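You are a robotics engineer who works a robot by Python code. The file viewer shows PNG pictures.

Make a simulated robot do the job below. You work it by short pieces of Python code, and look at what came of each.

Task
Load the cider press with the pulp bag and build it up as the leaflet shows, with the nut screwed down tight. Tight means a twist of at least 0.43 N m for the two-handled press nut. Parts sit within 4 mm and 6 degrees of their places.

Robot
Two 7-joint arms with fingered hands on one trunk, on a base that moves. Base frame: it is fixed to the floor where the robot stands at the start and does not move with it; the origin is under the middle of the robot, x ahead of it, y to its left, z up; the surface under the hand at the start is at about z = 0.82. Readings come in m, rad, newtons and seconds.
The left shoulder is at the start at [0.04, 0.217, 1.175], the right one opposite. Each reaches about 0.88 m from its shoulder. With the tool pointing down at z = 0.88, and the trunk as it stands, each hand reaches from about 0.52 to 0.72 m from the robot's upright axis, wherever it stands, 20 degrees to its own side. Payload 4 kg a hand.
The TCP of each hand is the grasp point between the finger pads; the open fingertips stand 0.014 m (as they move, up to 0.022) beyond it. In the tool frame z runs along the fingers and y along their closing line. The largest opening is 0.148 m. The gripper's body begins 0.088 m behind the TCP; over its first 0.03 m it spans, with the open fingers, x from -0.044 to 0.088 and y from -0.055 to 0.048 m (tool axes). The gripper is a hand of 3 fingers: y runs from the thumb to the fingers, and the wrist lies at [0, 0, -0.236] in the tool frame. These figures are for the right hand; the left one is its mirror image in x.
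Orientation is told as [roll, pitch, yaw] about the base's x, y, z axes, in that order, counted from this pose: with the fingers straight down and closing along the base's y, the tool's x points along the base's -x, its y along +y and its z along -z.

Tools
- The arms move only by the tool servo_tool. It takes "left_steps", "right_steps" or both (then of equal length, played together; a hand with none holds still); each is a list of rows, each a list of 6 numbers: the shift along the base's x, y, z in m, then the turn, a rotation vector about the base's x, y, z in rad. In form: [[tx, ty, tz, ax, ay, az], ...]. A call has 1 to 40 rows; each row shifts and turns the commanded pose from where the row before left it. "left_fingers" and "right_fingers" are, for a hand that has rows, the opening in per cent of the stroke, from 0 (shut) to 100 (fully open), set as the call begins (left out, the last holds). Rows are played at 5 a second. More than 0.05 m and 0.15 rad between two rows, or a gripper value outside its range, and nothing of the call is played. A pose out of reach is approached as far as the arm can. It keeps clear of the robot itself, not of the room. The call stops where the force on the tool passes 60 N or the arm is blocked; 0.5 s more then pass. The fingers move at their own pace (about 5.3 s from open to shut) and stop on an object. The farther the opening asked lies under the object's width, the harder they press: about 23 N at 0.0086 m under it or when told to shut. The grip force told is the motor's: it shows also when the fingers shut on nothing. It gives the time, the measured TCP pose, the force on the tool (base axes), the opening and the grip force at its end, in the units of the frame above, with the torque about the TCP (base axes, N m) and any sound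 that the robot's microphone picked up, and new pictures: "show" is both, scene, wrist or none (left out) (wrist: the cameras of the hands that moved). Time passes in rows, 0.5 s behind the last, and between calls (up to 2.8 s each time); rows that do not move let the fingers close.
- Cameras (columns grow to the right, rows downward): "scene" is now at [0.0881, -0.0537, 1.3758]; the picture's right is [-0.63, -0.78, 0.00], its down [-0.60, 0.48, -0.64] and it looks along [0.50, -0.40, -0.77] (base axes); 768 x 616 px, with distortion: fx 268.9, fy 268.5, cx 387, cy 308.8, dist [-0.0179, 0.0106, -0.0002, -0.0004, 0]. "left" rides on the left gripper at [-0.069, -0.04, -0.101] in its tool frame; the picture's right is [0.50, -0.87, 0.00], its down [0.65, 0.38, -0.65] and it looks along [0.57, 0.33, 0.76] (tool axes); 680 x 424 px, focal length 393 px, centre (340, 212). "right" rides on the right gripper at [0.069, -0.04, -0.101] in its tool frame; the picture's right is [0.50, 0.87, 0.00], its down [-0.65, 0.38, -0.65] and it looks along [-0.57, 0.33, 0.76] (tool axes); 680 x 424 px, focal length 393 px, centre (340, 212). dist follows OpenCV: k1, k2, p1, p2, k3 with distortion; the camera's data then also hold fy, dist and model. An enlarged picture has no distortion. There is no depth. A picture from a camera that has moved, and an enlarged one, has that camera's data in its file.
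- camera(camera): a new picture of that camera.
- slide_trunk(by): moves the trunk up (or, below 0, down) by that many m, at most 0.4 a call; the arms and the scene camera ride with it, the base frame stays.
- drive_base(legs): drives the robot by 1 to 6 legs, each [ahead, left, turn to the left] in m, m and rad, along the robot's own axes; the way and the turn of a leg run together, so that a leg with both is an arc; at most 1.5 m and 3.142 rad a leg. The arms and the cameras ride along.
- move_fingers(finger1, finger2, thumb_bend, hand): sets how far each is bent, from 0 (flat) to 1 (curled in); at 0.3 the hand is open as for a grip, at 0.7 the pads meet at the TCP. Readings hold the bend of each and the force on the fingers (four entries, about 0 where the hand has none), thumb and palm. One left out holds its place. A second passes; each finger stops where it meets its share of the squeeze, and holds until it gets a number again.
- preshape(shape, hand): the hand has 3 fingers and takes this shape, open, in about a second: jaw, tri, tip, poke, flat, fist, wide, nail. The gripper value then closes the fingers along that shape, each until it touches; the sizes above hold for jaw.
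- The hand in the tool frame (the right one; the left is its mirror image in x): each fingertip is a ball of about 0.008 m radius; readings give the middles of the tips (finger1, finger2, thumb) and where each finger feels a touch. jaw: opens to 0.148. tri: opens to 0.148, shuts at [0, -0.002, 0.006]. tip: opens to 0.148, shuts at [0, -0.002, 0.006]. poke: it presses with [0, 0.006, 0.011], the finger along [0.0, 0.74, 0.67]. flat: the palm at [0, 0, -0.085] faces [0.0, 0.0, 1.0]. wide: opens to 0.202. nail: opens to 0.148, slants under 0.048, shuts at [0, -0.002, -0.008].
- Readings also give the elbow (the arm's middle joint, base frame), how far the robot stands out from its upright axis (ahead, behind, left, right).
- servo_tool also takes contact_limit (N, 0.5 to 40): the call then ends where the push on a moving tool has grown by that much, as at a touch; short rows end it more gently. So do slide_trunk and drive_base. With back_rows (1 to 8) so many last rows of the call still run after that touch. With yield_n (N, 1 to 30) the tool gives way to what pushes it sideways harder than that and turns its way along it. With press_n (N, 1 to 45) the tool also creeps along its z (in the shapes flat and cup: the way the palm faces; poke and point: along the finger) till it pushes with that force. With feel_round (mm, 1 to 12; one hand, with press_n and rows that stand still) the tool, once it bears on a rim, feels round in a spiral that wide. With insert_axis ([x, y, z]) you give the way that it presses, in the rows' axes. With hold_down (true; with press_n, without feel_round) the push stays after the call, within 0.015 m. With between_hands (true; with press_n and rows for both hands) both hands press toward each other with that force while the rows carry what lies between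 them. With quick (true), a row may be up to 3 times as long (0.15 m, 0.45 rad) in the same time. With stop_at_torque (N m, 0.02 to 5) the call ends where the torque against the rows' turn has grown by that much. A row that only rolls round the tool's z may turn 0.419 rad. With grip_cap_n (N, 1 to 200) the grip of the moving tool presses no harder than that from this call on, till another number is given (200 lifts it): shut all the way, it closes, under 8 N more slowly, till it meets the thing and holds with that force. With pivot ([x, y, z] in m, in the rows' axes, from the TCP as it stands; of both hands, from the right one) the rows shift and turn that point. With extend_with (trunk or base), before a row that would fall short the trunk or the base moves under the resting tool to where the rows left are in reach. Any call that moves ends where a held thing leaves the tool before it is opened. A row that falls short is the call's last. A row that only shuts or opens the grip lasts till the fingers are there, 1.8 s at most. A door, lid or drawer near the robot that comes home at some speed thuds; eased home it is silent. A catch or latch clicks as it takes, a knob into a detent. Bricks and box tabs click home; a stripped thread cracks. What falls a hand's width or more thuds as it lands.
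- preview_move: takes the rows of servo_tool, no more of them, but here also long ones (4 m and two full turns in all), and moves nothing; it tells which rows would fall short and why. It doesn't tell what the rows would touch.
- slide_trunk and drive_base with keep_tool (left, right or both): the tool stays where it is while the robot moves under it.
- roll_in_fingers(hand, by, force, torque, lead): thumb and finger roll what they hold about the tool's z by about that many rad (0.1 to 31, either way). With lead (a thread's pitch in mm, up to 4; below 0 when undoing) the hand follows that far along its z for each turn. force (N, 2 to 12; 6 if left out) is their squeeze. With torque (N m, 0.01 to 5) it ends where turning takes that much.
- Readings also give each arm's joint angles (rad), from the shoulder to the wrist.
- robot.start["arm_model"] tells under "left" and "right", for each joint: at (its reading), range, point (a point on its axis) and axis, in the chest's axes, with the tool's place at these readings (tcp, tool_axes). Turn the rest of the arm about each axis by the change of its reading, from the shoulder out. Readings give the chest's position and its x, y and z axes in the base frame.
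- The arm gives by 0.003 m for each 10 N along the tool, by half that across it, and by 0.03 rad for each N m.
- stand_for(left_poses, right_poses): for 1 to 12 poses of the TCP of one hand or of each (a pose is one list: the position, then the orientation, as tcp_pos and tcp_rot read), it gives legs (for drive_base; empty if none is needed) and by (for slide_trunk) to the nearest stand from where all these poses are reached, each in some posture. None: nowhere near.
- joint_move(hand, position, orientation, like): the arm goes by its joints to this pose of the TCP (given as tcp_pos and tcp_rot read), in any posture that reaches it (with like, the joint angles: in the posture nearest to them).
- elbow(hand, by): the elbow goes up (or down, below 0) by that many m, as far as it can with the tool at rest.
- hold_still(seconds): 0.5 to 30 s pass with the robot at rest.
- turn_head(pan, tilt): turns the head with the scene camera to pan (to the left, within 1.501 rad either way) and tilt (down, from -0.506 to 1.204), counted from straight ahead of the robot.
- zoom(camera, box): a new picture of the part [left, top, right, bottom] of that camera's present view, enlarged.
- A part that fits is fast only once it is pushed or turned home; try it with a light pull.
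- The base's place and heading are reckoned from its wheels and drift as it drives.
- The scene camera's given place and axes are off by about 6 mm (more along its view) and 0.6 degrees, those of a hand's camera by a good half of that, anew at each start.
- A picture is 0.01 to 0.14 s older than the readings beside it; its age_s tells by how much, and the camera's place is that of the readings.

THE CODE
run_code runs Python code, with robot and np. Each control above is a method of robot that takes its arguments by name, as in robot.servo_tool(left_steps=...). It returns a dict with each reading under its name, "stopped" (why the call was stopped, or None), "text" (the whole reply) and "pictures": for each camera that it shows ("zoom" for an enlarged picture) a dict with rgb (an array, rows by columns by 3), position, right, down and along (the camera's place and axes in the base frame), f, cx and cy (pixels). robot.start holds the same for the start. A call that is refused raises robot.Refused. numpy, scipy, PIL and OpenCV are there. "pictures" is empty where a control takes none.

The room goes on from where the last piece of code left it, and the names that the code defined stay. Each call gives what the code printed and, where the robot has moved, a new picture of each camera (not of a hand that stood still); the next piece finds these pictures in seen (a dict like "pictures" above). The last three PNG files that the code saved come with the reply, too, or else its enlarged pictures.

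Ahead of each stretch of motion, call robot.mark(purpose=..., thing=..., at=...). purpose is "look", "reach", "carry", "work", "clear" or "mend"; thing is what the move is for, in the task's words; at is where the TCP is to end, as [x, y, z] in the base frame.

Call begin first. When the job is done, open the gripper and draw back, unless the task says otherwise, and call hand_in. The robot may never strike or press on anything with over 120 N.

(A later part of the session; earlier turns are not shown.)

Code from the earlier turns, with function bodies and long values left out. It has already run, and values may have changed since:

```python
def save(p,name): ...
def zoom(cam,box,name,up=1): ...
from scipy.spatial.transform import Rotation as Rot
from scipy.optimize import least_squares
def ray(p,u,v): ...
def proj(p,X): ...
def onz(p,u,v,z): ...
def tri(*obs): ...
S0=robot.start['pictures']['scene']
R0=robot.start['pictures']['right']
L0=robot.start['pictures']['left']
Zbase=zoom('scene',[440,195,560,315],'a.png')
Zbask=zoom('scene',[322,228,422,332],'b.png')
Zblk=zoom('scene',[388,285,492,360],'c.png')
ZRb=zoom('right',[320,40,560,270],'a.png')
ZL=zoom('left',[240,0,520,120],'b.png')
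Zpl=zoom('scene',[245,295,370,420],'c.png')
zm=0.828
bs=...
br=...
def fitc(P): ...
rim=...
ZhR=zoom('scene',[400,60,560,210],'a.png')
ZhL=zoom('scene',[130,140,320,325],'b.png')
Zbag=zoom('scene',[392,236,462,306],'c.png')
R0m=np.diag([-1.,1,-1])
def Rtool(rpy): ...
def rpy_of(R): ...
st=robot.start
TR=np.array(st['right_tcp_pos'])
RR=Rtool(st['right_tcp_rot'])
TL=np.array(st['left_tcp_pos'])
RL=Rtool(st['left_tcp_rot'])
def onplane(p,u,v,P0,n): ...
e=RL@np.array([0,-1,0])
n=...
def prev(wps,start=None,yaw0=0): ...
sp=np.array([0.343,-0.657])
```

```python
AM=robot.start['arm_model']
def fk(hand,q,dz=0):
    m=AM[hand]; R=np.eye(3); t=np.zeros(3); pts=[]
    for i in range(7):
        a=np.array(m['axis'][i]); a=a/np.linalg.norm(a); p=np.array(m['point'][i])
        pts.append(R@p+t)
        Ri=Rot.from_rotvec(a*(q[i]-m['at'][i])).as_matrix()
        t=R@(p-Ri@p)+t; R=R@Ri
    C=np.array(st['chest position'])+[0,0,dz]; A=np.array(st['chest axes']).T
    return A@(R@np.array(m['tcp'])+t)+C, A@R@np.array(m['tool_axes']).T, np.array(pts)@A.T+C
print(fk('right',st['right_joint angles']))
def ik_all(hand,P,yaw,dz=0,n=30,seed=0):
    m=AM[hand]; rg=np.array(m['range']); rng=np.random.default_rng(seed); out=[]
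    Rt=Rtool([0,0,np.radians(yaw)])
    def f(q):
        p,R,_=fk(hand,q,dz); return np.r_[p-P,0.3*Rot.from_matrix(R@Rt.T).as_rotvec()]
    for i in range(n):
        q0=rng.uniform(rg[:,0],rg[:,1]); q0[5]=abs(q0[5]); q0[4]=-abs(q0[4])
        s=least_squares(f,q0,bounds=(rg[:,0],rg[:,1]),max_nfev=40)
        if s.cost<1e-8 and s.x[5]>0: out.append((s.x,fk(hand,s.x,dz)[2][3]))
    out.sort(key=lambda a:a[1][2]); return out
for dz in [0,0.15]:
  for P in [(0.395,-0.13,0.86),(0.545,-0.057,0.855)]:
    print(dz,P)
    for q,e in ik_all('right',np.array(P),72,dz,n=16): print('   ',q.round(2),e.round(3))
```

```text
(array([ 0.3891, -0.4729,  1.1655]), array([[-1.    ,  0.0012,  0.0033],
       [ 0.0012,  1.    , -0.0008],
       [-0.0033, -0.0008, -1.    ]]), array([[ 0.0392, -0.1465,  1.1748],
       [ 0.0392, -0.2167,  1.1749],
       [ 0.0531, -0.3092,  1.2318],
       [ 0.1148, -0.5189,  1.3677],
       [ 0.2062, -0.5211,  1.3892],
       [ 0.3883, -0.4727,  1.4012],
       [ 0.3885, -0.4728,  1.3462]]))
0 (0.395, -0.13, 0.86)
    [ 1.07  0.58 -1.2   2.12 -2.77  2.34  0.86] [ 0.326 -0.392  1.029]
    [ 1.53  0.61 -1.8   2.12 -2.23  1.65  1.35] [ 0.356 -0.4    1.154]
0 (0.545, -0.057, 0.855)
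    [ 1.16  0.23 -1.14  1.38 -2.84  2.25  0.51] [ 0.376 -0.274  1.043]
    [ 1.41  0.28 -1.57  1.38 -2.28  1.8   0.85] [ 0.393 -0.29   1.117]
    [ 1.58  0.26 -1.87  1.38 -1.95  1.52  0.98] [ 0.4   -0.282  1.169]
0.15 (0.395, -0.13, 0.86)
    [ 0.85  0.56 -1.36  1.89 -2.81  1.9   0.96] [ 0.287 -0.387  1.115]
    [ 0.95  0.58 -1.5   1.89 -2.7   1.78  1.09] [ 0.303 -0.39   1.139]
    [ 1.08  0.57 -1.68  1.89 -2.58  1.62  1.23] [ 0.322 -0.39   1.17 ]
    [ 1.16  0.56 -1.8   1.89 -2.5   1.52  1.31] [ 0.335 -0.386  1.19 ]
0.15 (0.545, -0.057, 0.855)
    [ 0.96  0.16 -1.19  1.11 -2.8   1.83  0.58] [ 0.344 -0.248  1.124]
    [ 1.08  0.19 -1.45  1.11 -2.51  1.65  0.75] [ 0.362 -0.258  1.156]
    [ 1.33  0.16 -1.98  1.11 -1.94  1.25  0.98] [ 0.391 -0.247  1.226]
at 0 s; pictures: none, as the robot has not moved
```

```python
nT=np.array([0.949,-0.315,0])
X,e=tri((S0,352,152),(R0,172,388)); print('leaflet top left',X,e,X@nT)
X=onz(R0,294,153,0.822); print('leaflet bottom left',X,X@nT)
X=onz(Zbase,314,209,0.822); print('leaflet bottom right',X,X@nT)
c=fitc([onz(Zbask,*q,0.976) for q in bs])[0]
print(c,[round(np.degrees(np.arctan2(*(onz(Zbask,*q,0.976)[:2]-c)[::-1]))%18,1) for q in bs])
c=fitc([onz(ZRb,*q,0.978) for q in br])[0]
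print(c,[round(np.degrees(np.arctan2(*(onz(ZRb,*q,0.978)[:2]-c)[::-1]))%18,1) for q in br])
last=dict(robot.start)
def upd(r):
    global last
    last={**last,**r}; return r
def pos(h='right'): return np.array(last[h+'_tcp_pos'],float)
def Rnow(h='right'): return Rtool(last[h+'_tcp_rot'])
def rep(r,h='right'):
    print('stopped:',r['stopped'],'| t',r.get('t'))
    for k in ['tcp_pos','tcp_rot','ft_force','moment','opening','gripper_force','bend','finger forces','fingertips','joint angles','elbow']:
        if h+'_'+k in r: print('  ',k,r[h+'_'+k])
    print('   trunk',r.get('trunk travel left (down, up)'),r.get('chest position'))
    for k in r:
        if k not in robot.start: print('  *',k,r[k])
def path_rows(P0,Rs,wps,Rend=None,dyaw=None,v=0.04,w=0.13,blend=0.05,rot_span=(0,1),n=None):
    pts=[np.array(P0,float)]+[np.array(q,float) for q in wps]
    dense=[pts[0]]
    for i in range(1,len(pts)-1):
        a,b,c=pts[i-1],pts[i],pts[i+1]
        bl=blend[i-1] if isinstance(blend,(list,tuple)) else blend
        la=np.linalg.norm(b-a); lc=np.linalg.norm(c-b)
        p=b+(a-b)/la*min(bl,la*(0.5 if i>1 else 0.8)); q=b+(c-b)/lc*min(bl,lc*(0.5 if i<len(pts)-2 else 0.8))
        for t in np.linspace(0,1,12): dense.append((1-t)**2*p+2*t*(1-t)*b+t*t*q)
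    dense.append(pts[-1]); dense=np.array(dense)
    s=np.r_[0,np.cumsum(np.linalg.norm(np.diff(dense,axis=0),axis=1)+1e-12)]
    yw=0 if dyaw is None else dyaw
    res=np.zeros(3) if Rend is None else Rot.from_matrix(Rend@(Rot.from_rotvec([0,0,yw]).as_matrix()@Rs).T).as_rotvec()
    ang=abs(yw)+np.linalg.norm(res)
    if n is None: n=int(np.ceil(max(s[-1]/v,ang/w/(rot_span[1]-rot_span[0]))))+2
    wt=np.minimum(1,np.minimum(np.arange(1,n+1),np.arange(n,0,-1))/3.0); u=np.r_[0,np.cumsum(wt)]/wt.sum()
    Ps=np.stack([np.interp(u*s[-1],s,dense[:,k]) for k in range(3)],1)
    ur=np.clip((u-rot_span[0])/(rot_span[1]-rot_span[0]),0,1)
    Rr=[Rot.from_rotvec(res*a)*Rot.from_rotvec([0,0,yw*a]) for a in ur]
    return [[float(x) for x in np.r_[Ps[i+1]-Ps[i],(Rr[i+1]*Rr[i].inv()).as_rotvec()]] for i in range(n)]
def wrap(a): return (a+np.pi)%(2*np.pi)-np.pi
def rows_to(wps,yaw=None,h='right',turn=None,**k):
    Rend=None; dy=None
    if yaw is not None:
        Rend=Rtool([0,0,np.radians(yaw)]); dy=wrap(np.radians(yaw)-last[h+'_tcp_rot'][2])
        if turn is not None and dy*turn<0: dy+=turn*2*np.pi
    return path_rows(pos(h),Rnow(h),wps,Rend,dy,**k)
LOG=[]
def snap(cam,box=None,name=None,tag=''):
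    r=robot.camera(camera=cam) if box is None else robot.zoom(camera=cam,box=[int(round(b)) for b in box])
    p=dict(r['pictures'][cam if box is None else 'zoom']); p['cam']=cam; p['tag']=tag
    p['state']={k:v for k,v in last.items() if k not in('pictures','text','arm_model')}
    LOG.append(p)
    if name: save(p,name)
    return p
```

```text
leaflet top left [ 0.7446 -0.4657  1.0885] [0.0058, 0.0058] 0.8533558304311011
leaflet bottom left [ 0.5978 -0.4273  0.822 ] 0.7019674390820595
leaflet bottom right [ 0.4839 -0.8157  0.822 ] 0.716125332339191
[ 0.488  -0.3198] [np.float64(0.2), np.float64(0.3), np.float64(0.4), np.float64(0.7), np.float64(0.5), np.float64(0.5), np.float64(0.4), np.float64(0.8), np.float64(0.5), np.float64(0.4), np.float64(0.5), np.float64(0.8), np.float64(0.8), np.float64(0.8), np.float64(0.3), np.float64(0.5), np.float64(0.5), np.float64(0.1), np.float64(0.4), np.float64(0.4)]
[ 0.483  -0.3231] [np.float64(0.5), np.float64(1.2), np.float64(0.6), np.float64(0.8), np.float64(17.6), np.float64(0.2), np.float64(0.5), np.float64(0.0), np.float64(17.7), np.float64(0.2), np.float64(0.3), np.float64(0.1), np.float64(0.3), np.float64(17.8), np.float64(0.2), np.float64(17.9), np.float64(17.1), np.float64(17.7), np.float64(17.9), np.float64(17.6)]
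at 0 s; pictures: none, as the robot has not moved
```

```python
robot.mark(purpose='reach',thing='basket',at=[0.485,-0.321,0.96])
r=upd(robot.preshape(shape='wide',hand='right')); rep(r)
rr=rows_to([(0.485,-0.321,1.09),(0.485,-0.321,1.02)],yaw=9.3,n=12)
rl=rows_to([(0.42,0.28,1.10)],h='left',n=12)
print(robot.preview_move(left_steps=rl,right_steps=rr)['text'])
r=upd(robot.servo_tool(left_steps=rl,right_steps=rr)); rep(r); rep(r,'left')
R1=snap('right'); S1=snap('scene')
```

```text
stopped: None | t 0.9
   tcp_pos [0.3951, -0.4756, 1.1639]
   tcp_rot [0.002, 0.001, -0.001]
   ft_force [-0.8, 0.4, 0.2]
   moment [0.0, -0.02, 0.03]
   opening 0.2022
   gripper_force 0.0
   bend [0.04, 0.04, 0.0]
   finger forces [0.1, 0.1, 0.0, 0.0, 0.1, 0.1]
   fingertips [[0.0952, 0.0546, -0.0119], [-0.0951, 0.0549, -0.0117], [0.0, -0.1089, -0.0125]]
   joint angles [-0.239, 2.138, 0.393, 1.628, -1.677, 2.0, 1.168]
   elbow [0.1147, -0.5163, 1.3686]
   trunk [-0.346, 0.16] [0.0038, -0.0028, 1.174]
every row is in reach
left fingertips at the last pose, as now bent (base frame): [[0.491, 0.322, 1.096], [0.349, 0.322, 1.096], [0.42, 0.199, 1.096]]
right fingertips at the last pose, as now bent (base frame): [[0.38, -0.281, 1.032], [0.568, -0.25, 1.033], [0.5, -0.427, 1.034]]
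stopped: None | t 4.8
   tcp_pos [0.4823, -0.3202, 1.0216]
   tcp_rot [0.001, 0.001, 0.164]
   ft_force [0.5, -0.9, 0.7]
   moment [-0.01, -0.02, 0.01]
   opening 0.2008
   gripper_force 0.0
   bend [0.05, 0.05, 0.0]
   finger forces [0.1, 0.1, 0.0, 0.0, 0.0, 0.0]
   fingertips [[0.0943, 0.0538, -0.0103], [-0.0949, 0.0543, -0.0111], [-0.0004, -0.1101, -0.0142]]
   joint angles [-0.826, 2.344, 0.707, 1.773, -1.536, 1.457, 1.663]
   elbow [0.2492, -0.4643, 1.342]
   trunk [-0.346, 0.16] [0.0042, -0.0005, 1.1744]
  * left joints allow a turn about the tool's z of [1.745, -4.712]
  * right joints allow a turn about the tool's z of [1.222, -4.538]
stopped: None | t 4.8
   tcp_pos [0.4195, 0.2802, 1.1024]
   tcp_rot [0.0, 0.002, 0.002]
   ft_force [0.7, -0.2, 0.3]
   moment [-0.01, 0.0, -0.01]
   opening 0.1478
   gripper_force 0.1
   bend [0.3, 0.3, 0.3]
   finger forces [0.0, 0.0, 0.0, 0.0, 0.1, 0.0]
   fingertips [[-0.0705, 0.041, 0.0058], [0.0709, 0.041, 0.0059], [-0.0005, -0.0824, 0.0052]]
   joint angles [2.032, 0.958, -1.632, 1.958, -1.979, 2.194, -1.316]
   elbow [0.252, 0.4979, 1.2794]
   trunk [-0.346, 0.16] [0.0042, -0.0005, 1.1744]
  * left joints allow a turn about the tool's z of [1.745, -4.712]
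  * right joints allow a turn about the tool's z of [1.222, -4.538]
at 5 s; pictures: scene, right, left
```

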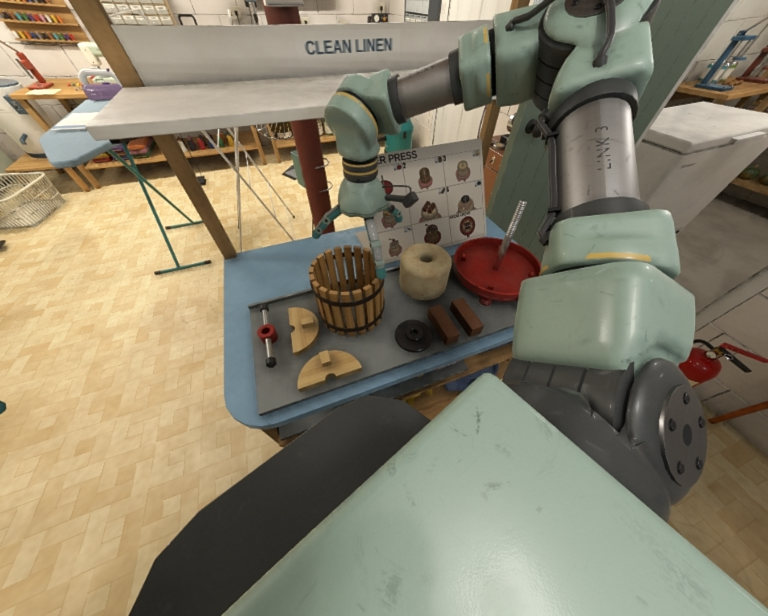

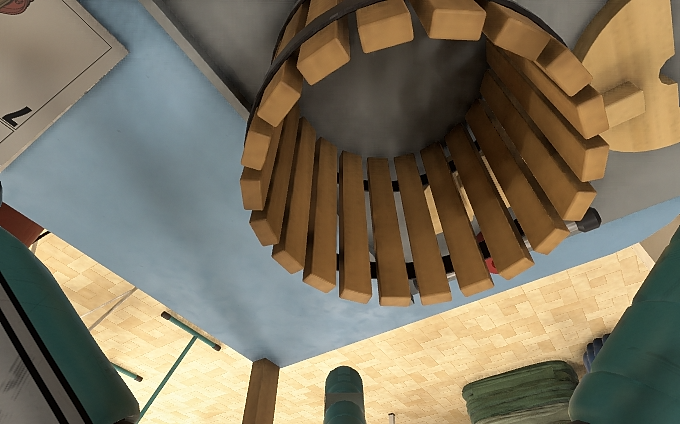

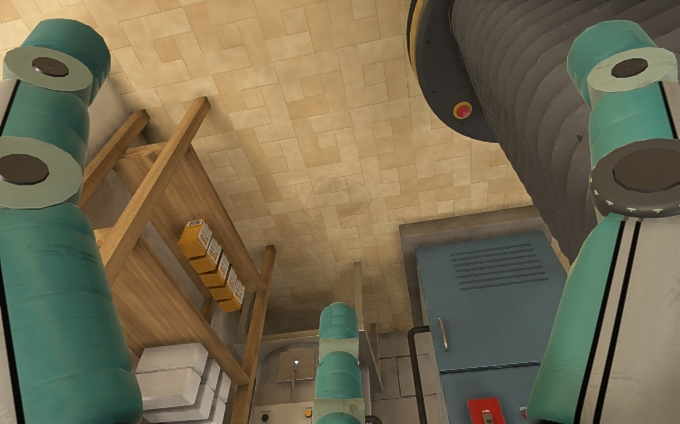

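```python
print(np.array(rr)); print(np.cumsum(np.array(rr)[:,:3],0)+TR)
print(r['text'])
Z1=snap('scene',[290,170,470,345],'a.png')
Z1b=snap('scene',[392,236,462,306],'b.png')
```

```text
[[ 0.0039  0.0067 -0.0032 -0.0001 -0.      0.0054]
 [ 0.0078  0.0134 -0.0064 -0.0001 -0.0001  0.0109]
 [ 0.0117  0.0202 -0.0096 -0.0002 -0.0001  0.0163]
 [ 0.0117  0.0202 -0.0096 -0.0002 -0.0001  0.0163]
 [ 0.0117  0.0202 -0.0096 -0.0002 -0.0001  0.0163]
 [ 0.0117  0.0202 -0.0096 -0.0002 -0.0001  0.0163]
 [ 0.0117  0.02   -0.01   -0.0002 -0.0001  0.0163]
 [ 0.0102  0.0176 -0.0147 -0.0002 -0.0001  0.0163]
 [ 0.0067  0.0116 -0.0212 -0.0002 -0.0001  0.0163]
 [ 0.0025  0.0043 -0.0246 -0.0002 -0.0001  0.0163]
 [ 0.0001  0.0002 -0.0168 -0.0001 -0.0001  0.0109]
 [ 0.      0.     -0.0084 -0.0001 -0.      0.0054]]
[[ 0.3991 -0.4689  1.1603]
 [ 0.4069 -0.4554  1.1539]
 [ 0.4187 -0.4353  1.1442]
 [ 0.4304 -0.4151  1.1346]
 [ 0.4421 -0.3949  1.1249]
 [ 0.4538 -0.3748  1.1153]
 [ 0.4655 -0.3547  1.1053]
 [ 0.4757 -0.3371  1.0906]
 [ 0.4825 -0.3255  1.0695]
 [ 0.485  -0.3212  1.0448]
 [ 0.4851 -0.321   1.028 ]
 [ 0.4851 -0.321   1.0196]]
t: 4.8
left_tcp_pos: [0.4195, 0.2802, 1.1024]
left_tcp_rot: [0.0, 0.002, 0.002]
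left_ft_force: [0.7, -0.2, 0.3]
left_moment: [-0.01, 0.0, -0.01]
left_opening: 0.1478
left_gripper_force: 0.1
left_shape: jaw
left_bend: [0.3, 0.3, 0.3]
left_finger forces: [0.0, 0.0, 0.0, 0.0, 0.1, 0.0]
left_fingertips: [[-0.0705, 0.041, 0.0058], [0.0709, 0.041, 0.0059], [-0.0005, -0.0824, 0.0052]]
left_joint angles: [2.032, 0.958, -1.632, 1.958, -1.979, 2.194, -1.316]
left_elbow: [0.252, 0.4979, 1.2794]
right_tcp_pos: [0.4823, -0.3202, 1.0216]
right_tcp_rot: [0.001, 0.001, 0.164]
right_ft_force: [0.5, -0.9, 0.7]
right_moment: [-0.01, -0.02, 0.01]
right_opening: 0.2008
right_gripper_force: 0.0
right_shape: wide
right_bend: [0.05, 0.05, 0.0]
right_finger forces: [0.1, 0.1, 0.0, 0.0, 0.0, 0.0]
right_fingertips: [[0.0943, 0.0538, -0.0103], [-0.0949, 0.0543, -0.0111], [-0.0004, -0.1101, -0.0142]]
right_joint angles: [-0.826, 2.344, 0.707, 1.773, -1.536, 1.457, 1.663]
right_elbow: [0.2492, -0.4643, 1.342]
left joints allow a turn about the tool's z of: [1.745, -4.712]
right joints allow a turn about the tool's z of: [1.222, -4.538]
trunk travel left (down, up): [-0.346, 0.16]
robot x, y, heading: [-0.0016, -0.0014, 0.004]
stands out: [0.581, 0.276, 0.566, 0.546]
chest position: [0.0042, -0.0005, 1.1744]
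chest axes: [[1.0, 0.0, -0.004], [0.0, 1.0, 0.0], [0.004, 0.0, 1.0]]
head pan, tilt: [-0.679, 0.876]
at 5 s; pictures: a.png, b.png
```

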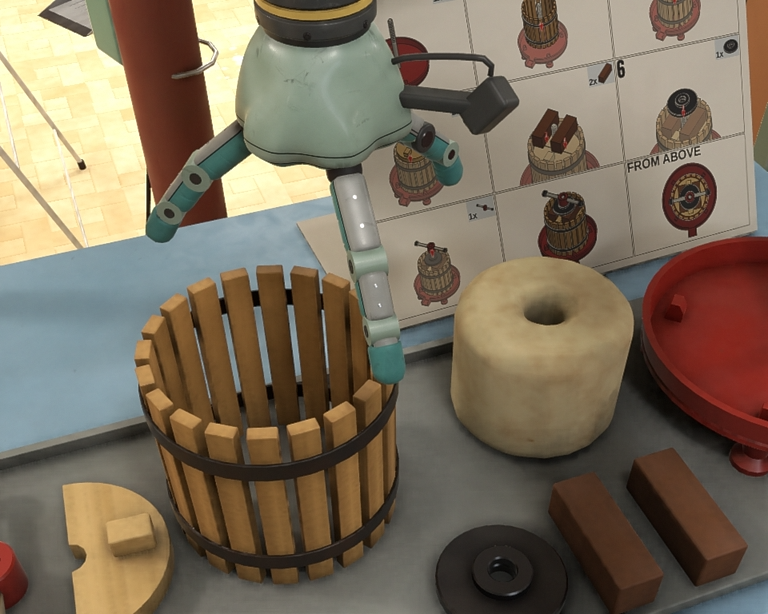

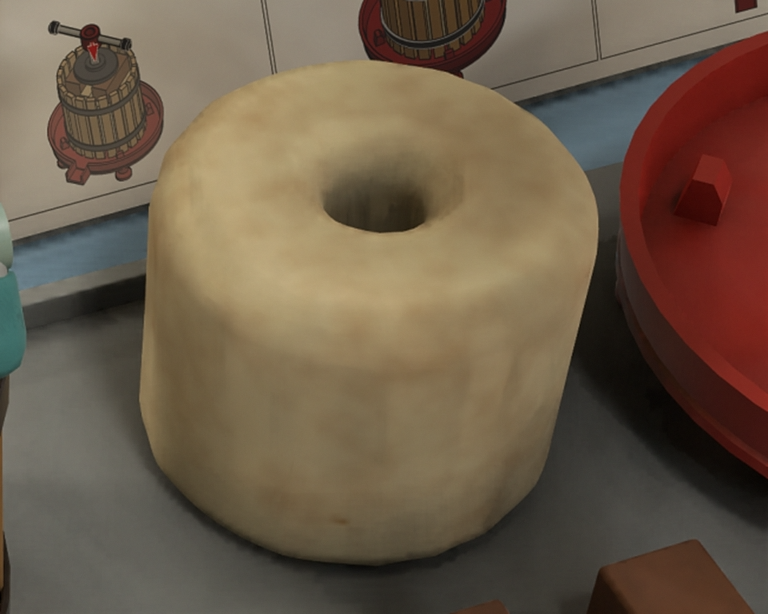

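```python
R2=snap('right',None,'a.png'); print({k:v for k,v in R2.items() if k not in('rgb','state')}); print({k:v for k,v in R1.items() if k not in('rgb','state')})
Z2=snap('scene',[300,236,400,340],'b.png')
Z3=snap('scene',[70,40,420,270],'c.png')
print(robot.camera(camera='scene')['text'])
```

```text
{'position': array([ 0.4229, -0.3678,  1.1232]), 'right': array([-0.6342,  0.7732,  0.0019]), 'down': array([0.5869, 0.4797, 0.6522]), 'along': array([ 0.5034,  0.4147, -0.758 ]), 'f': 393.3, 'cx': 340.0, 'cy': 212.0, 'age_s': 0.046, 'cam': 'right', 'tag': ''}
{'position': array([ 0.4229, -0.3678,  1.1232]), 'right': array([-0.6342,  0.7732,  0.0019]), 'down': array([0.5869, 0.4797, 0.6522]), 'along': array([ 0.5034,  0.4147, -0.758 ]), 'f': 393.3, 'cx': 340.0, 'cy': 212.0, 'age_s': 0.046, 'cam': 'right', 'tag': ''}
taken
at 5 s; pictures: a.png, b.png, c.png
```

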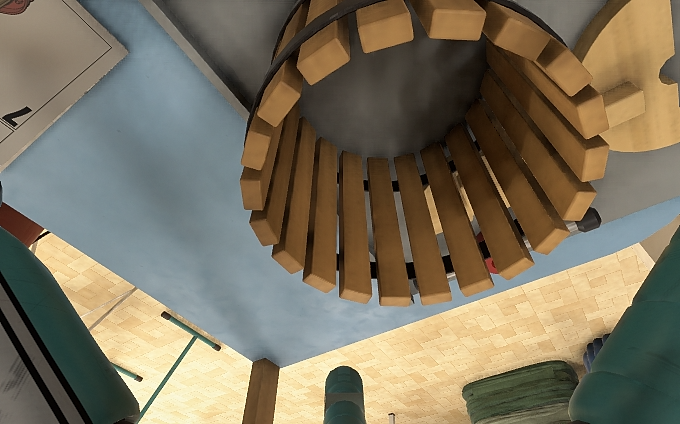

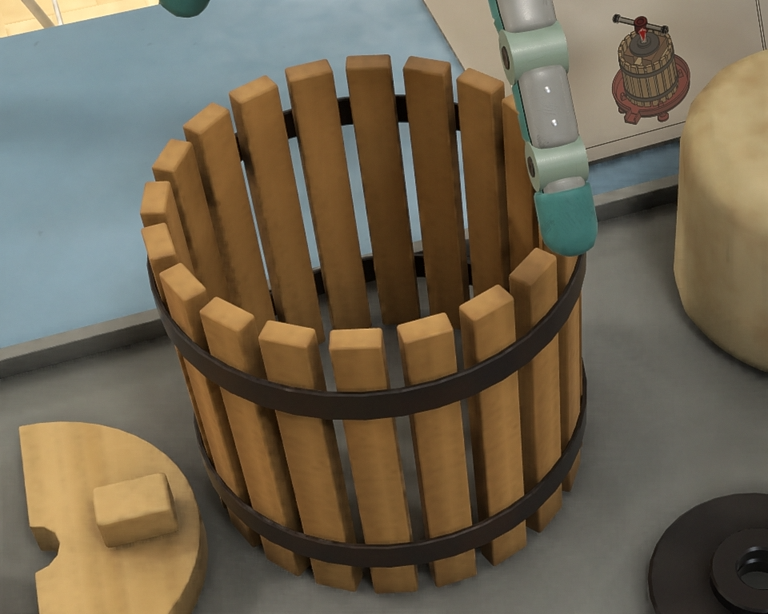

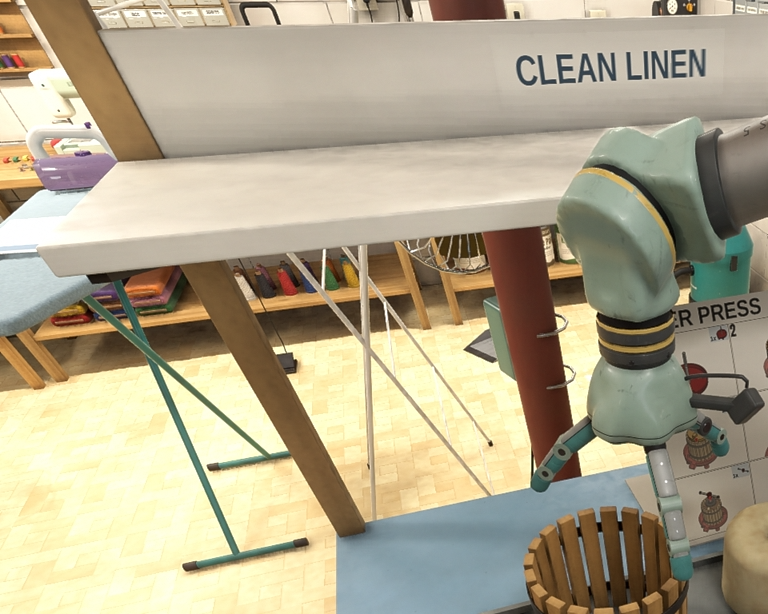

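```python
bs2=[(355,338),(425,326),(486,301),(532,266),(481,82),(427,66),(368,63),(308,70),(253,89),(206,118),(173,154),(156,196),(158,241),(183,282),(227,314),(289,335)]
br2=[(384,24),(455,18),(520,36),(565,68),(590,112),(594,159),(579,202),(551,241),(516,269),(476,286),(436,297),(395,300),(355,296),(319,283),(288,260),(264,229),(252,189),(256,143),(279,96),(323,53)]
for z in [0.97,0.975,0.98,0.985]:
    print(z,fitc([onz(Z2,*q,z) for q in bs2]),fitc([onz(R2,*q,z) for q in br2]))
c=fitc([onz(R2,*q,0.978) for q in br2])[0]
print([float(round(np.degrees(np.arctan2(*(onz(R2,*q,0.978)[:2]-c)[::-1]))%18,1)) for q in br2])
X,e=tri((Z3,366,531),(R2,264,359)); print('post foot',X,e)
X2,e=tri((R0,368,335),(R2,264,359)); print('post foot',X2,e)
o,d=ray(Z3,164,158); t=np.linalg.norm((X-o)[:2])/np.linalg.norm(d[:2]); Y=o+t*d; print('post at shelf',Y)
for q in [(37,247),(556,197)]:
    W=onz(Z3,*q,Y[2]); print(W,W@nT)
```

```text
0.97 (array([ 0.499, -0.265]), np.float64(0.0776), 0.00024) (array([ 0.4934, -0.26  ]), np.float64(0.0828), 0.00087)
0.975 (array([ 0.494 , -0.2623]), np.float64(0.0766), 0.00023) (array([ 0.4911, -0.2635]), np.float64(0.0801), 0.00084)
0.98 (array([ 0.4889, -0.2597]), np.float64(0.0757), 0.00023) (array([ 0.4888, -0.267 ]), np.float64(0.0774), 0.00081)
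0.985 (array([ 0.4839, -0.257 ]), np.float64(0.0747), 0.00023) (array([ 0.4865, -0.2705]), np.float64(0.0747), 0.00079)
[0.7, 1.2, 1.1, 2.1, 2.1, 1.7, 1.7, 0.2, 0.1, 0.6, 1.0, 1.1, 1.2, 1.5, 0.9, 0.1, 17.1, 16.6, 17.0, 17.6]
post foot [ 0.9257 -0.1027  0.8151] [0.0017, 0.0017]
post foot [ 0.9108 -0.1116  0.8256] [0.0007, 0.0007]
post at shelf [ 0.9257 -0.1033  1.2448]
[0.7044 0.0043 1.2448] 0.6670990931116784
[ 0.5954 -0.3199  1.2448] 0.6657949612289632
at 5 s; pictures: none, as the robot has not moved
```

```python
def go(wps,yaw=None,fingers=None,h='right',quiet=False,check=True,opts={},**k):
    rows=rows_to(wps,yaw,h,**k)
    if check:
        t=robot.preview_move(**{h+'_steps':rows})['text']
        if not t.startswith('every row'): print(t); raise RuntimeError('short')
    a={h+'_steps':rows,**opts}
    if fingers is not None: a[h+'_fingers']=float(fingers)
    r=upd(robot.servo_tool(**a))
    if not quiet or r['stopped']: rep(r,h)
    return r
robot.mark(purpose='reach',thing='basket',at=[0.488,-0.267,0.963])
r=go([(0.488,-0.267,1.005),(0.488,-0.267,0.963)],yaw=10,v=0.015,blend=0.018)
R3=snap('right'); Z4=snap('scene',[290,200,410,340],'a.png')
```

```text
stopped: None | t 7.0
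   tcp_pos [0.488, -0.2659, 0.9619]
   tcp_rot [-0.002, -0.003, 0.171]
   ft_force [-0.6, -0.5, 0.1]
   moment [-0.03, -0.02, 0.0]
   opening 0.2008
   gripper_force 0.0
   bend [0.05, 0.05, 0.0]
   finger forces [0.0, 0.0, 0.1, 0.0, 0.1, 0.0]
   fingertips [[0.0943, 0.0538, -0.0103], [-0.0949, 0.0543, -0.0111], [-0.0004, -0.1101, -0.0142]]
   joint angles [-0.997, 2.429, 0.777, 1.824, -1.592, 1.309, 1.894]
   elbow [0.2929, -0.442, 1.3109]
   trunk [-0.346, 0.16] [0.0045, -0.0003, 1.1742]
  * right joints allow a turn about the tool's z of [1.047, -4.887]
at 7 s; pictures: scene, right, a.png
```

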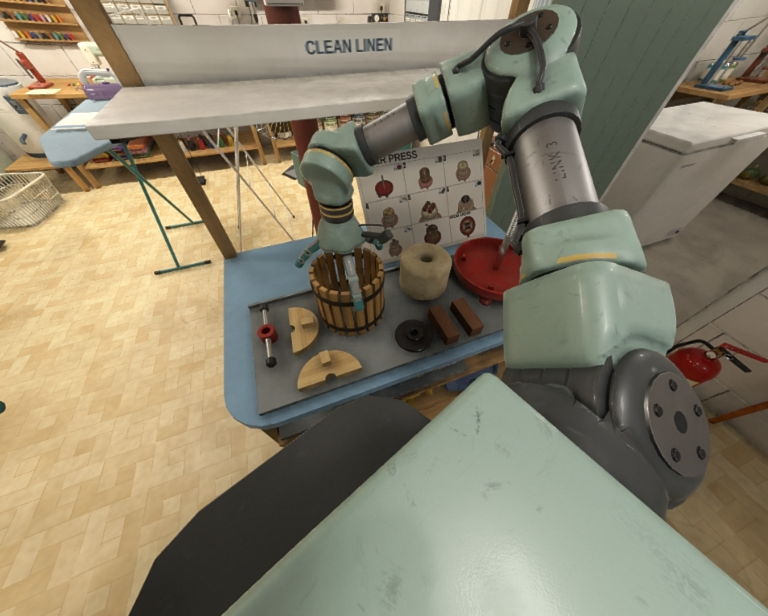

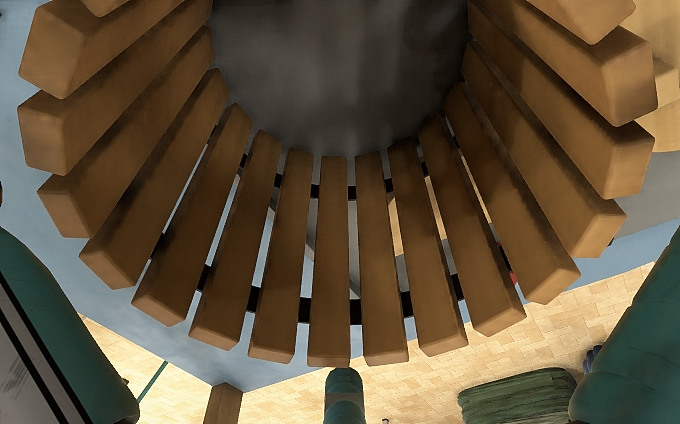

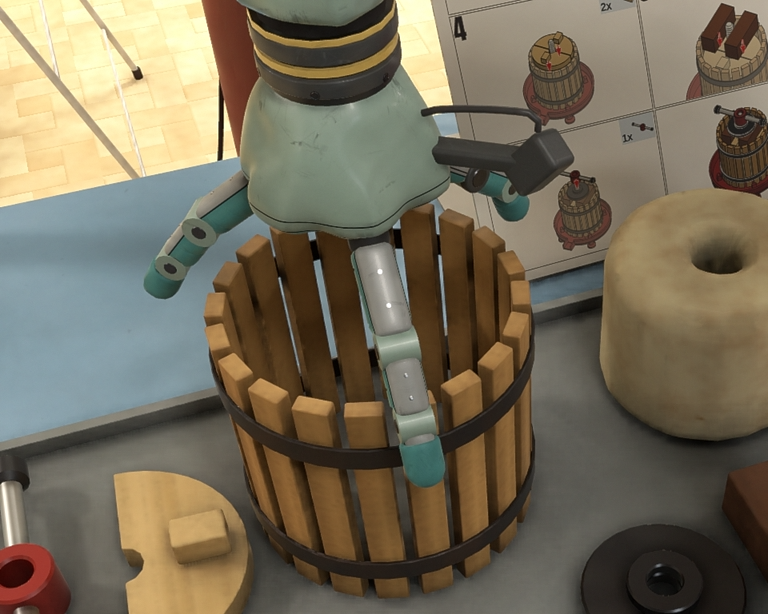

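```python
def fing(val,n=3,h='right',quiet=False,**opts):
    r=upd(robot.servo_tool(**{h+'_steps':[[0]*6]*n,h+'_fingers':float(val)},**opts))
    if not quiet: rep(r,h)
    return r
r=fing(70,n=3)
R4=snap('right'); Z5=snap('scene',[290,200,410,340],'a.png')
```

```text
stopped: None | t 8.5
   tcp_pos [0.489, -0.2655, 0.9641]
   tcp_rot [-0.001, -0.005, 0.168]
   ft_force [0.5, -1.0, 2.4]
   moment [0.1, 0.01, -0.02]
   opening 0.1706
   gripper_force 22.5
   bend [0.25, 0.25, 0.16]
   finger forces [24.4, 26.4, 0.0, 0.1, 27.6, 0.1]
   fingertips [[0.0762, 0.0439, 0.0012], [-0.0753, 0.0439, 0.0015], [0.0002, -0.0915, -0.0003]]
   joint angles [-0.995, 2.428, 0.778, 1.822, -1.592, 1.311, 1.892]
   elbow [0.2952, -0.4406, 1.3139]
   trunk [-0.346, 0.16] [0.0043, -0.0002, 1.1742]
  * left_mean force [-0.1, 0.0, 0.03]
  * right_mean force [0.12, -0.47, 1.6]
  * right_touch [[0.0708, 0.0402, -0.0139], [-0.0707, 0.041, -0.0163], [-0.0006, -0.0855, -0.0162]]
  * right joints allow a turn about the tool's z of [1.047, -4.887]
at 9 s; pictures: scene, right, a.png
```

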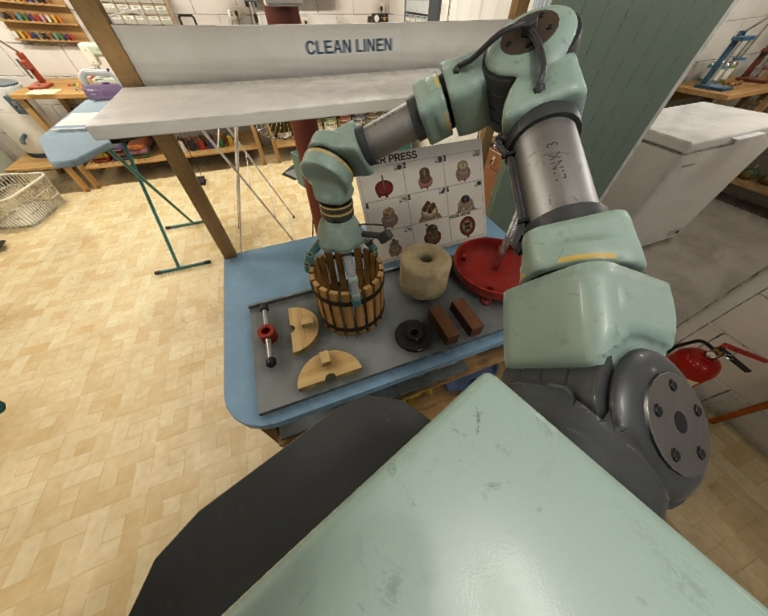

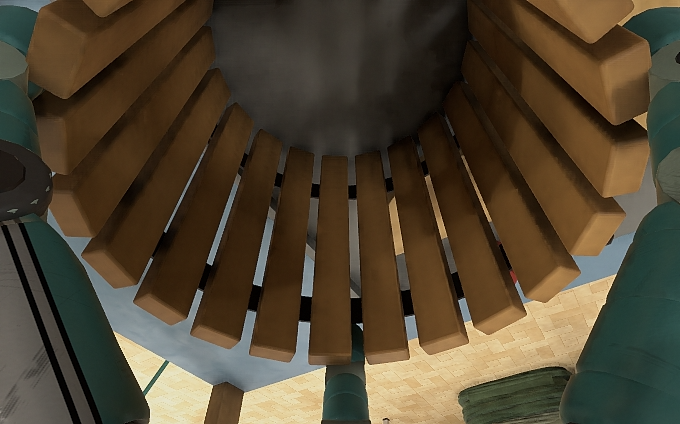

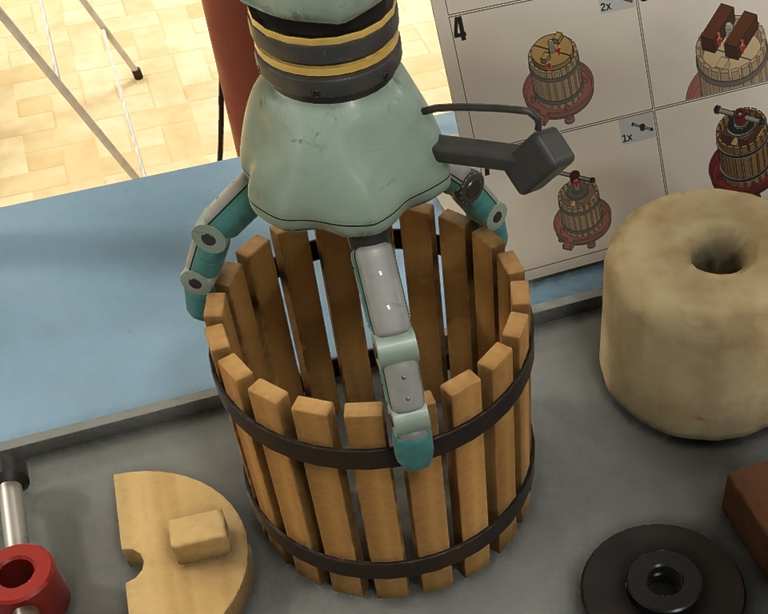

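```python
for p in [S0,Zbase,Zbask,Zblk,Zpl,ZhR,ZhL,Zbag]: p['cam']='scene'
for p in [R0,ZRb]: p['cam']='right'
for p in [L0,ZL]: p['cam']='left'
CAL={'scene':np.zeros(6),'right':np.zeros(6),'left':np.zeros(6)}
def cor(p,c=None):
    c=CAL[p['cam']] if c is None else c
    A=np.stack([p['right'],p['down'],p['along']],1); B=A@Rot.from_rotvec(c[3:]).as_matrix()
    q=dict(p); q['position']=np.array(p['position'])+A@c[:3]; q['right'],q['down'],q['along']=B[:,0],B[:,1],B[:,2]; return q
def tipsW(s,h='right'): return np.array(s[h+'_fingertips'])@Rtool(s[h+'_tcp_rot']).T+np.array(s[h+'_tcp_pos'])
KN=[] # (pic,u,v,X,sigma m)
t=tipsW(st); KN+=[(ZhR,357,566,t[0],.0015),(ZhR,116,447,t[1],.0015),(ZhR,406,428,t[2],.002)]
t=tipsW(st,'left'); KN+=[(ZhL,395,560,t[1],.002),(ZhL,613,342,t[2],.002)]
t=tipsW(Z1['state']); KN+=[(Z1,388,367,t[0],.0015),(Z1,160,230,t[1],.0015),(Z1,451,173,t[2],.0015)]
t=tipsW(Z4['state']); KN+=[(Z4,425,468,t[0],.0015),(Z4,160,283,t[1],.0015),(Z4,514,207,t[2],.0015)]
PT={
'matc':[(Zpl,140,588),(ZL,93,235)],
'AL':[(Zpl,334,463),(ZL,278,181)],'AR':[(Zpl,648,357),(ZL,627,110)],
'AnL':[(Zpl,467,418),(ZL,418,153)],'AnR':[(Zpl,522,399),(ZL,479,140)],
'nut':[(Zpl,176,177),(ZRb,514,379)],'capn':[(Zpl,202,332),(ZRb,613,317)],'capf':[(Zpl,169,66),(ZRb,417,415)],
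'Bn':[(Zpl,310,286),(ZRb,575,284)],
'post':[(Z3,366,531),(R2,264,359),(R0,368,335)],
'leafBL':[(R0,294,153),(R2,129,53)],
'iron1':[(Z3,192,566),(R0,297,346),(R2,217,347)],'iron2':[(Z3,302,542),(R0,252,321),(R2,166,314)],
}
cb=pos()+Rnow()@np.array([0,-0.0027,-0.016]); print(cb)
def stave_idx(p,qs,z=0.98):
    P=np.array([onz(p,*q,z) for q in qs]); c=fitc(P)[0]
    return np.round((np.degrees(np.arctan2(P[:,1]-c[1],P[:,0]-c[0]))-0.5)/18)
STV=[(Z2,bs2,1),(R2,br2,1),(Zbask,bs,0),(ZRb,br,0)]
STV=[(p,np.array(q,float),k,stave_idx(p,q)) for p,q,k in STV]
def solve(verbose=True):
    names=list(PT); X0=np.array([tri(*[(cor(p),u,v) for p,u,v in PT[n]])[0] for n in names])
    def res(x,show=False):
        C={'scene':x[0:6],'right':x[6:12],'left':x[12:18]}; out=[]
        out+=list(x[0:6]/[.005,.005,.008,.008,.008,.008])+list(x[6:12]/[.0025,.0025,.004,.004,.004,.004])+list(x[12:18]/[.0025,.0025,.004,.004,.004,.004])
        def e(p,u,v,X,s):
            q=cor(p,C[p['cam']]); d=np.linalg.norm(X-q['position']); sg=np.hypot(s*p['f']/d,1.0)
            return (proj(q,X)[0]-[u,v])/sg
        for p,u,v,X,s in KN:
            a=e(p,u,v,X,s); out+=list(a)
            if show: print('kn',a.round(1),end=' ')
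        r,a0,x0,y0,x1,y1,z=x[18:25]
        out+=list((np.array([x1,y1,z])-cb)/0.0012)
        for p,qs,k,idx in STV:
            for q,i in list(zip(qs,idx))[::2]:
                a=np.radians(a0+18*i); out+=list(e(p,*q,np.array([(x0,x1)[k]+r*np.cos(a),(y0,y1)[k]+r*np.sin(a),z]),0.0012))
        for j,n in enumerate(names):
            for p,u,v in PT[n]:
                a=e(p,u,v,x[25+3*j:28+3*j],0.0006); out+=list(a)
                if show and np.abs(a).max()>2: print('\n',n,p['cam'],a.round(1))
        return np.array(out)
    s=least_squares(res,np.r_[CAL['scene'],CAL['right'],CAL['left'],0.077,0.5,0.484,-0.323,cb,X0.ravel()],loss='soft_l1',x_scale='jac')
    for i,k in enumerate(['scene','right','left']): CAL[k]=s.x[6*i:6*i+6]
    if verbose:
        res(s.x,True); print('\ncost',s.cost,CAL,s.x[18:25])
        print('sd',np.sqrt(np.diag(np.linalg.inv(s.jac.T@s.jac)))[:18])
    return dict(zip(names,s.x[25:].reshape(-1,3)))
XP=solve(); print(XP)
Q=cor(Zbase)
for z in [0.855,0.86,0.865,0.87]: print('foot',onz(Q,359,374,z))
for z in [1.06,1.065,1.07,1.075]: print('top',onz(Q,500,28,z))
```

```text
[ 0.4894 -0.2682  0.9801]
kn [-0.1 -0.9] kn [ 0. -1.] kn [-0.8 -0.6] kn [ 0.1 -0. ] kn [-0.9 -0.1] kn [0.6 0.3] kn [ 1.9 -0.6] kn [-0.3 -0.4] kn [-0.   0.5] kn [2.  0.5] kn [-0.5  0.3] 
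cost 17.801513967808734 {'scene': array([ 0.0039, -0.0022, -0.0036,  0.0034,  0.0049,  0.0005]), 'right': array([-0.0008,  0.0014,  0.    , -0.0001, -0.0037,  0.0013]), 'left': array([ 0.0006,  0.    , -0.002 ,  0.0002,  0.0008,  0.0002])} [ 0.0766  0.3678  0.4843 -0.3259  0.4896 -0.2682  0.9812]
sd [0.0024 0.0018 0.0017 0.0031 0.004  0.0025 0.0013 0.0009 0.0016 0.0023 0.0033 0.0029 0.0018 0.0024 0.0024 0.0039 0.0036 0.004 ]
{'matc': array([0.3885, 0.0307, 0.8258]), 'AL': array([ 0.3761, -0.0561,  0.8461]), 'AR': array([ 0.3329, -0.1876,  0.8462]), 'AnL': array([ 0.3583, -0.1102,  0.8464]), 'AnR': array([ 0.3509, -0.1333,  0.8464]), 'nut': array([ 0.5453, -0.0634,  0.8611]), 'capn': array([ 0.4667, -0.0385,  0.8501]), 'capf': array([ 0.6236, -0.0892,  0.8512]), 'Bn': array([ 0.46  , -0.0869,  0.8475]), 'post': array([ 0.9183, -0.1108,  0.8225]), 'leafBL': array([ 0.6068, -0.4273,  0.8156]), 'iron1': array([ 2.3306,  0.3335, -0.0015]), 'iron2': array([ 2.2373,  0.0046, -0.0106])}
foot [ 0.3444 -0.6778  0.855 ]
foot [ 0.342  -0.6718  0.86  ]
foot [ 0.3395 -0.6659  0.865 ]
foot [ 0.337 -0.66   0.87 ]
top [ 0.3484 -0.6838  1.06  ]
top [ 0.3443 -0.674   1.065 ]
top [ 0.3402 -0.6642  1.07  ]
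top [ 0.3361 -0.6544  1.075 ]
at 9 s; pictures: none, as the robot has not moved
```

```python
robot.mark(purpose='carry',thing='basket',at=[0.340,-0.662,1.0])
r=go([(0.482,-0.267,1.08),(0.385,-0.43,1.235),(0.340,-0.662,1.235)],yaw=9.7,v=0.028,blend=0.07)
R5=snap('right'); ZR5=snap('right',[260,0,420,100],'a.png'); Z6=snap('scene',[460,130,600,300],'b.png')
```

```text
stopped: None | t 14.7
   tcp_pos [0.3392, -0.6642, 1.2337]
   tcp_rot [-0.002, 0.002, 0.171]
   ft_force [0.7, 0.3, -6.1]
   moment [0.01, 0.03, 0.01]
   opening 0.169
   gripper_force 22.9
   bend [0.25, 0.25, 0.15]
   finger forces [22.6, 24.5, 0.0, 0.0, 33.4, 0.1]
   fingertips [[0.0767, 0.0439, 0.0016], [-0.0769, 0.0442, 0.0002], [0.0002, -0.0915, -0.0003]]
   joint angles [-0.22, 2.238, 0.017, 0.866, -1.737, 2.267, 0.038]
   elbow [0.1206, -0.5034, 1.3894]
   trunk [-0.346, 0.16] [0.0045, -0.0017, 1.1744]
  * right_touch [[0.0708, 0.0396, -0.0135], [-0.0719, 0.0399, -0.0153], [0.0004, -0.0844, -0.0158]]
  * right joints allow a turn about the tool's z of [3.316, -2.967]
at 15 s; pictures: scene, right, a.png, b.png
```

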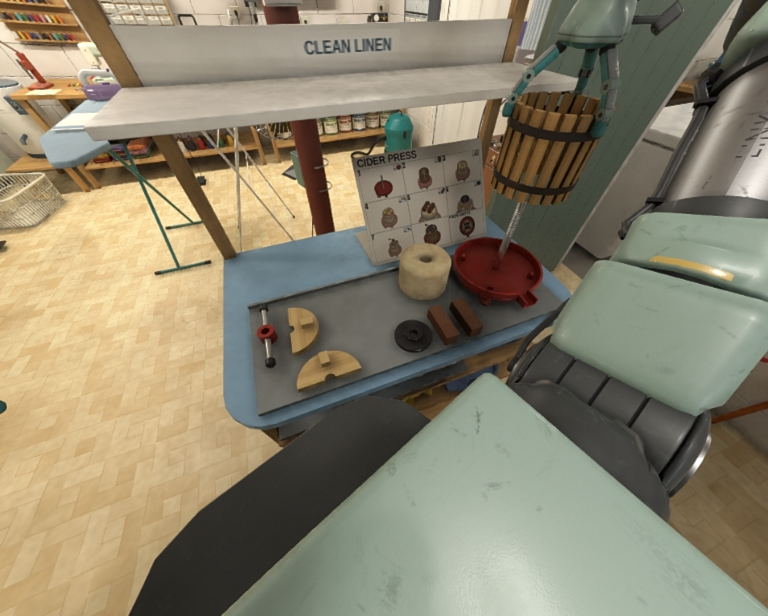

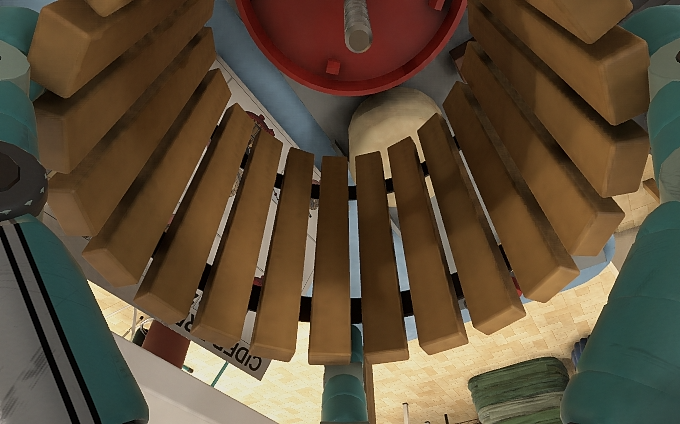

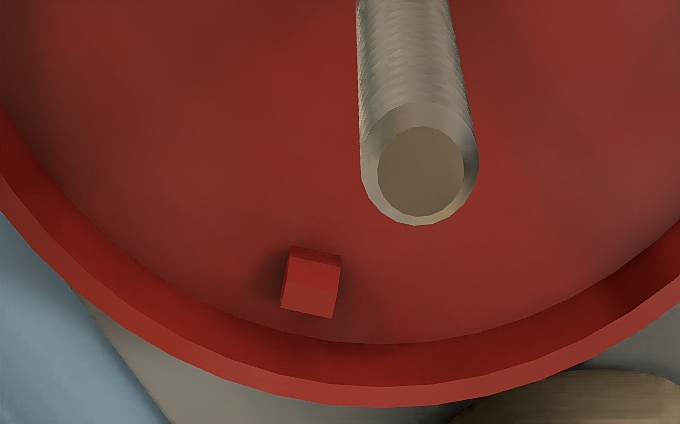

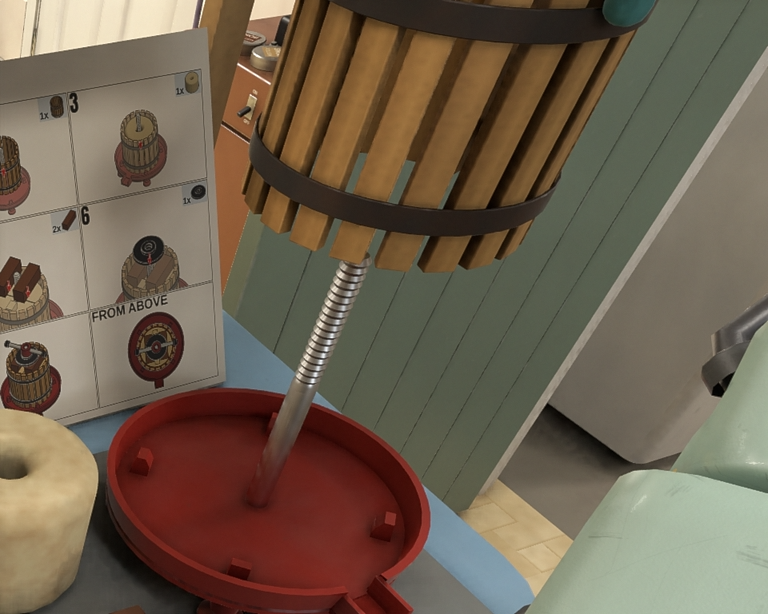

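```python
PT['sp']=[(Zbase,500,28),(ZR5,421,171)]
PT['leafTL']=[(R0,172,388),(R5,260,380)]
XP=solve(); print(XP['sp'])
rim2=[(0,221),(76,295),(160,355),(260,395),(380,408),(480,393),(580,360),(680,298)]
for z in [0.875,0.88,0.885,0.89]:
    print('rim',z,fitc([onz(cor(Zbase),*q,z) for q in rim]),fitc([onz(cor(ZR5),*q,z) for q in rim2]))
d=np.linalg.norm(XP['sp']-ZR5['position']); 
print('spindle dia',np.linalg.norm(onz(cor(ZR5),360,165,XP['sp'][2]-0.005)-onz(cor(ZR5),479,160,XP['sp'][2]-0.005)))
```

```text
kn [-0.2 -1. ] kn [-0. -1.] kn [-0.9 -0.6] kn [ 0.1 -0. ] kn [-0.9 -0.1] kn [0.6 0.3] kn [ 1.9 -0.6] kn [-0.4 -0.4] kn [-0.   0.4] kn [2.  0.5] kn [-0.5  0.3] 
cost 17.86054273263256 {'scene': array([ 0.0037, -0.0021, -0.0037,  0.0034,  0.0052,  0.0009]), 'right': array([-0.0008,  0.0013,  0.0001, -0.0003, -0.0038,  0.0013]), 'left': array([ 0.0005,  0.0001, -0.002 ,  0.0002,  0.0008,  0.0001])} [ 0.0766  0.3488  0.4844 -0.3259  0.4897 -0.2683  0.9811]
sd [0.0023 0.0018 0.0017 0.0031 0.004  0.0021 0.0013 0.0009 0.0015 0.0022 0.0033 0.0029 0.0018 0.0024 0.0024 0.0039 0.0036 0.004 ]
[ 0.3353 -0.6535  1.0754]
rim 0.875 (array([ 0.344, -0.675]), np.float64(0.1239), 0.0006) (array([ 0.3394, -0.653 ]), np.float64(0.1247), 0.00046)
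rim 0.88 (array([ 0.3414, -0.6689]), np.float64(0.1227), 0.00059) (array([ 0.3388, -0.6537]), np.float64(0.1233), 0.00045)
rim 0.885 (array([ 0.3388, -0.6627]), np.float64(0.1215), 0.00059) (array([ 0.3381, -0.6543]), np.float64(0.122), 0.00045)
rim 0.89 (array([ 0.3363, -0.6566]), np.float64(0.1202), 0.00058) (array([ 0.3375, -0.655 ]), np.float64(0.1206), 0.00044)
spindle dia 0.018080571758636088
at 15 s; pictures: none, as the robot has not moved
```

```python
robot.mark(purpose='carry',thing='basket',at=[0.3355,-0.652,1.007])
r=go([(0.3355,-0.652,1.17),(0.3355,-0.652,1.03)],yaw=9.7,v=0.025,blend=0.03)
R6=snap('right'); Z7=snap('scene',[440,180,570,315],'b.png')
u,v=proj(cor(R6),XP['sp'])[0]; print(u,v)
```

```text
stopped: None | t 17.5
   tcp_pos [0.3366, -0.6499, 1.0291]
   tcp_rot [-0.002, 0.0, 0.171]
   ft_force [-0.2, -1.3, -7.3]
   moment [0.02, 0.02, -0.04]
   opening 0.1688
   gripper_force 22.9
   bend [0.25, 0.25, 0.16]
   finger forces [20.8, 23.3, 0.0, 0.0, 34.7, 0.1]
   fingertips [[0.0775, 0.0449, 0.0], [-0.0769, 0.0442, 0.0002], [-0.0004, -0.0901, -0.0008]]
   joint angles [0.087, 1.784, -0.087, 1.426, -2.0, 1.951, 0.604]
   elbow [0.0617, -0.5738, 1.2534]
   trunk [-0.346, 0.16] [0.0044, -0.002, 1.1749]
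  * right_touch [[0.0728, 0.0405, -0.0158], [-0.0713, 0.0419, -0.0155], [0.0, -0.0848, -0.015]]
  * right joints allow a turn about the tool's z of [2.443, -3.665]
335.9836573599047 297.6453092009989
at 18 s; pictures: scene, right, b.png
```

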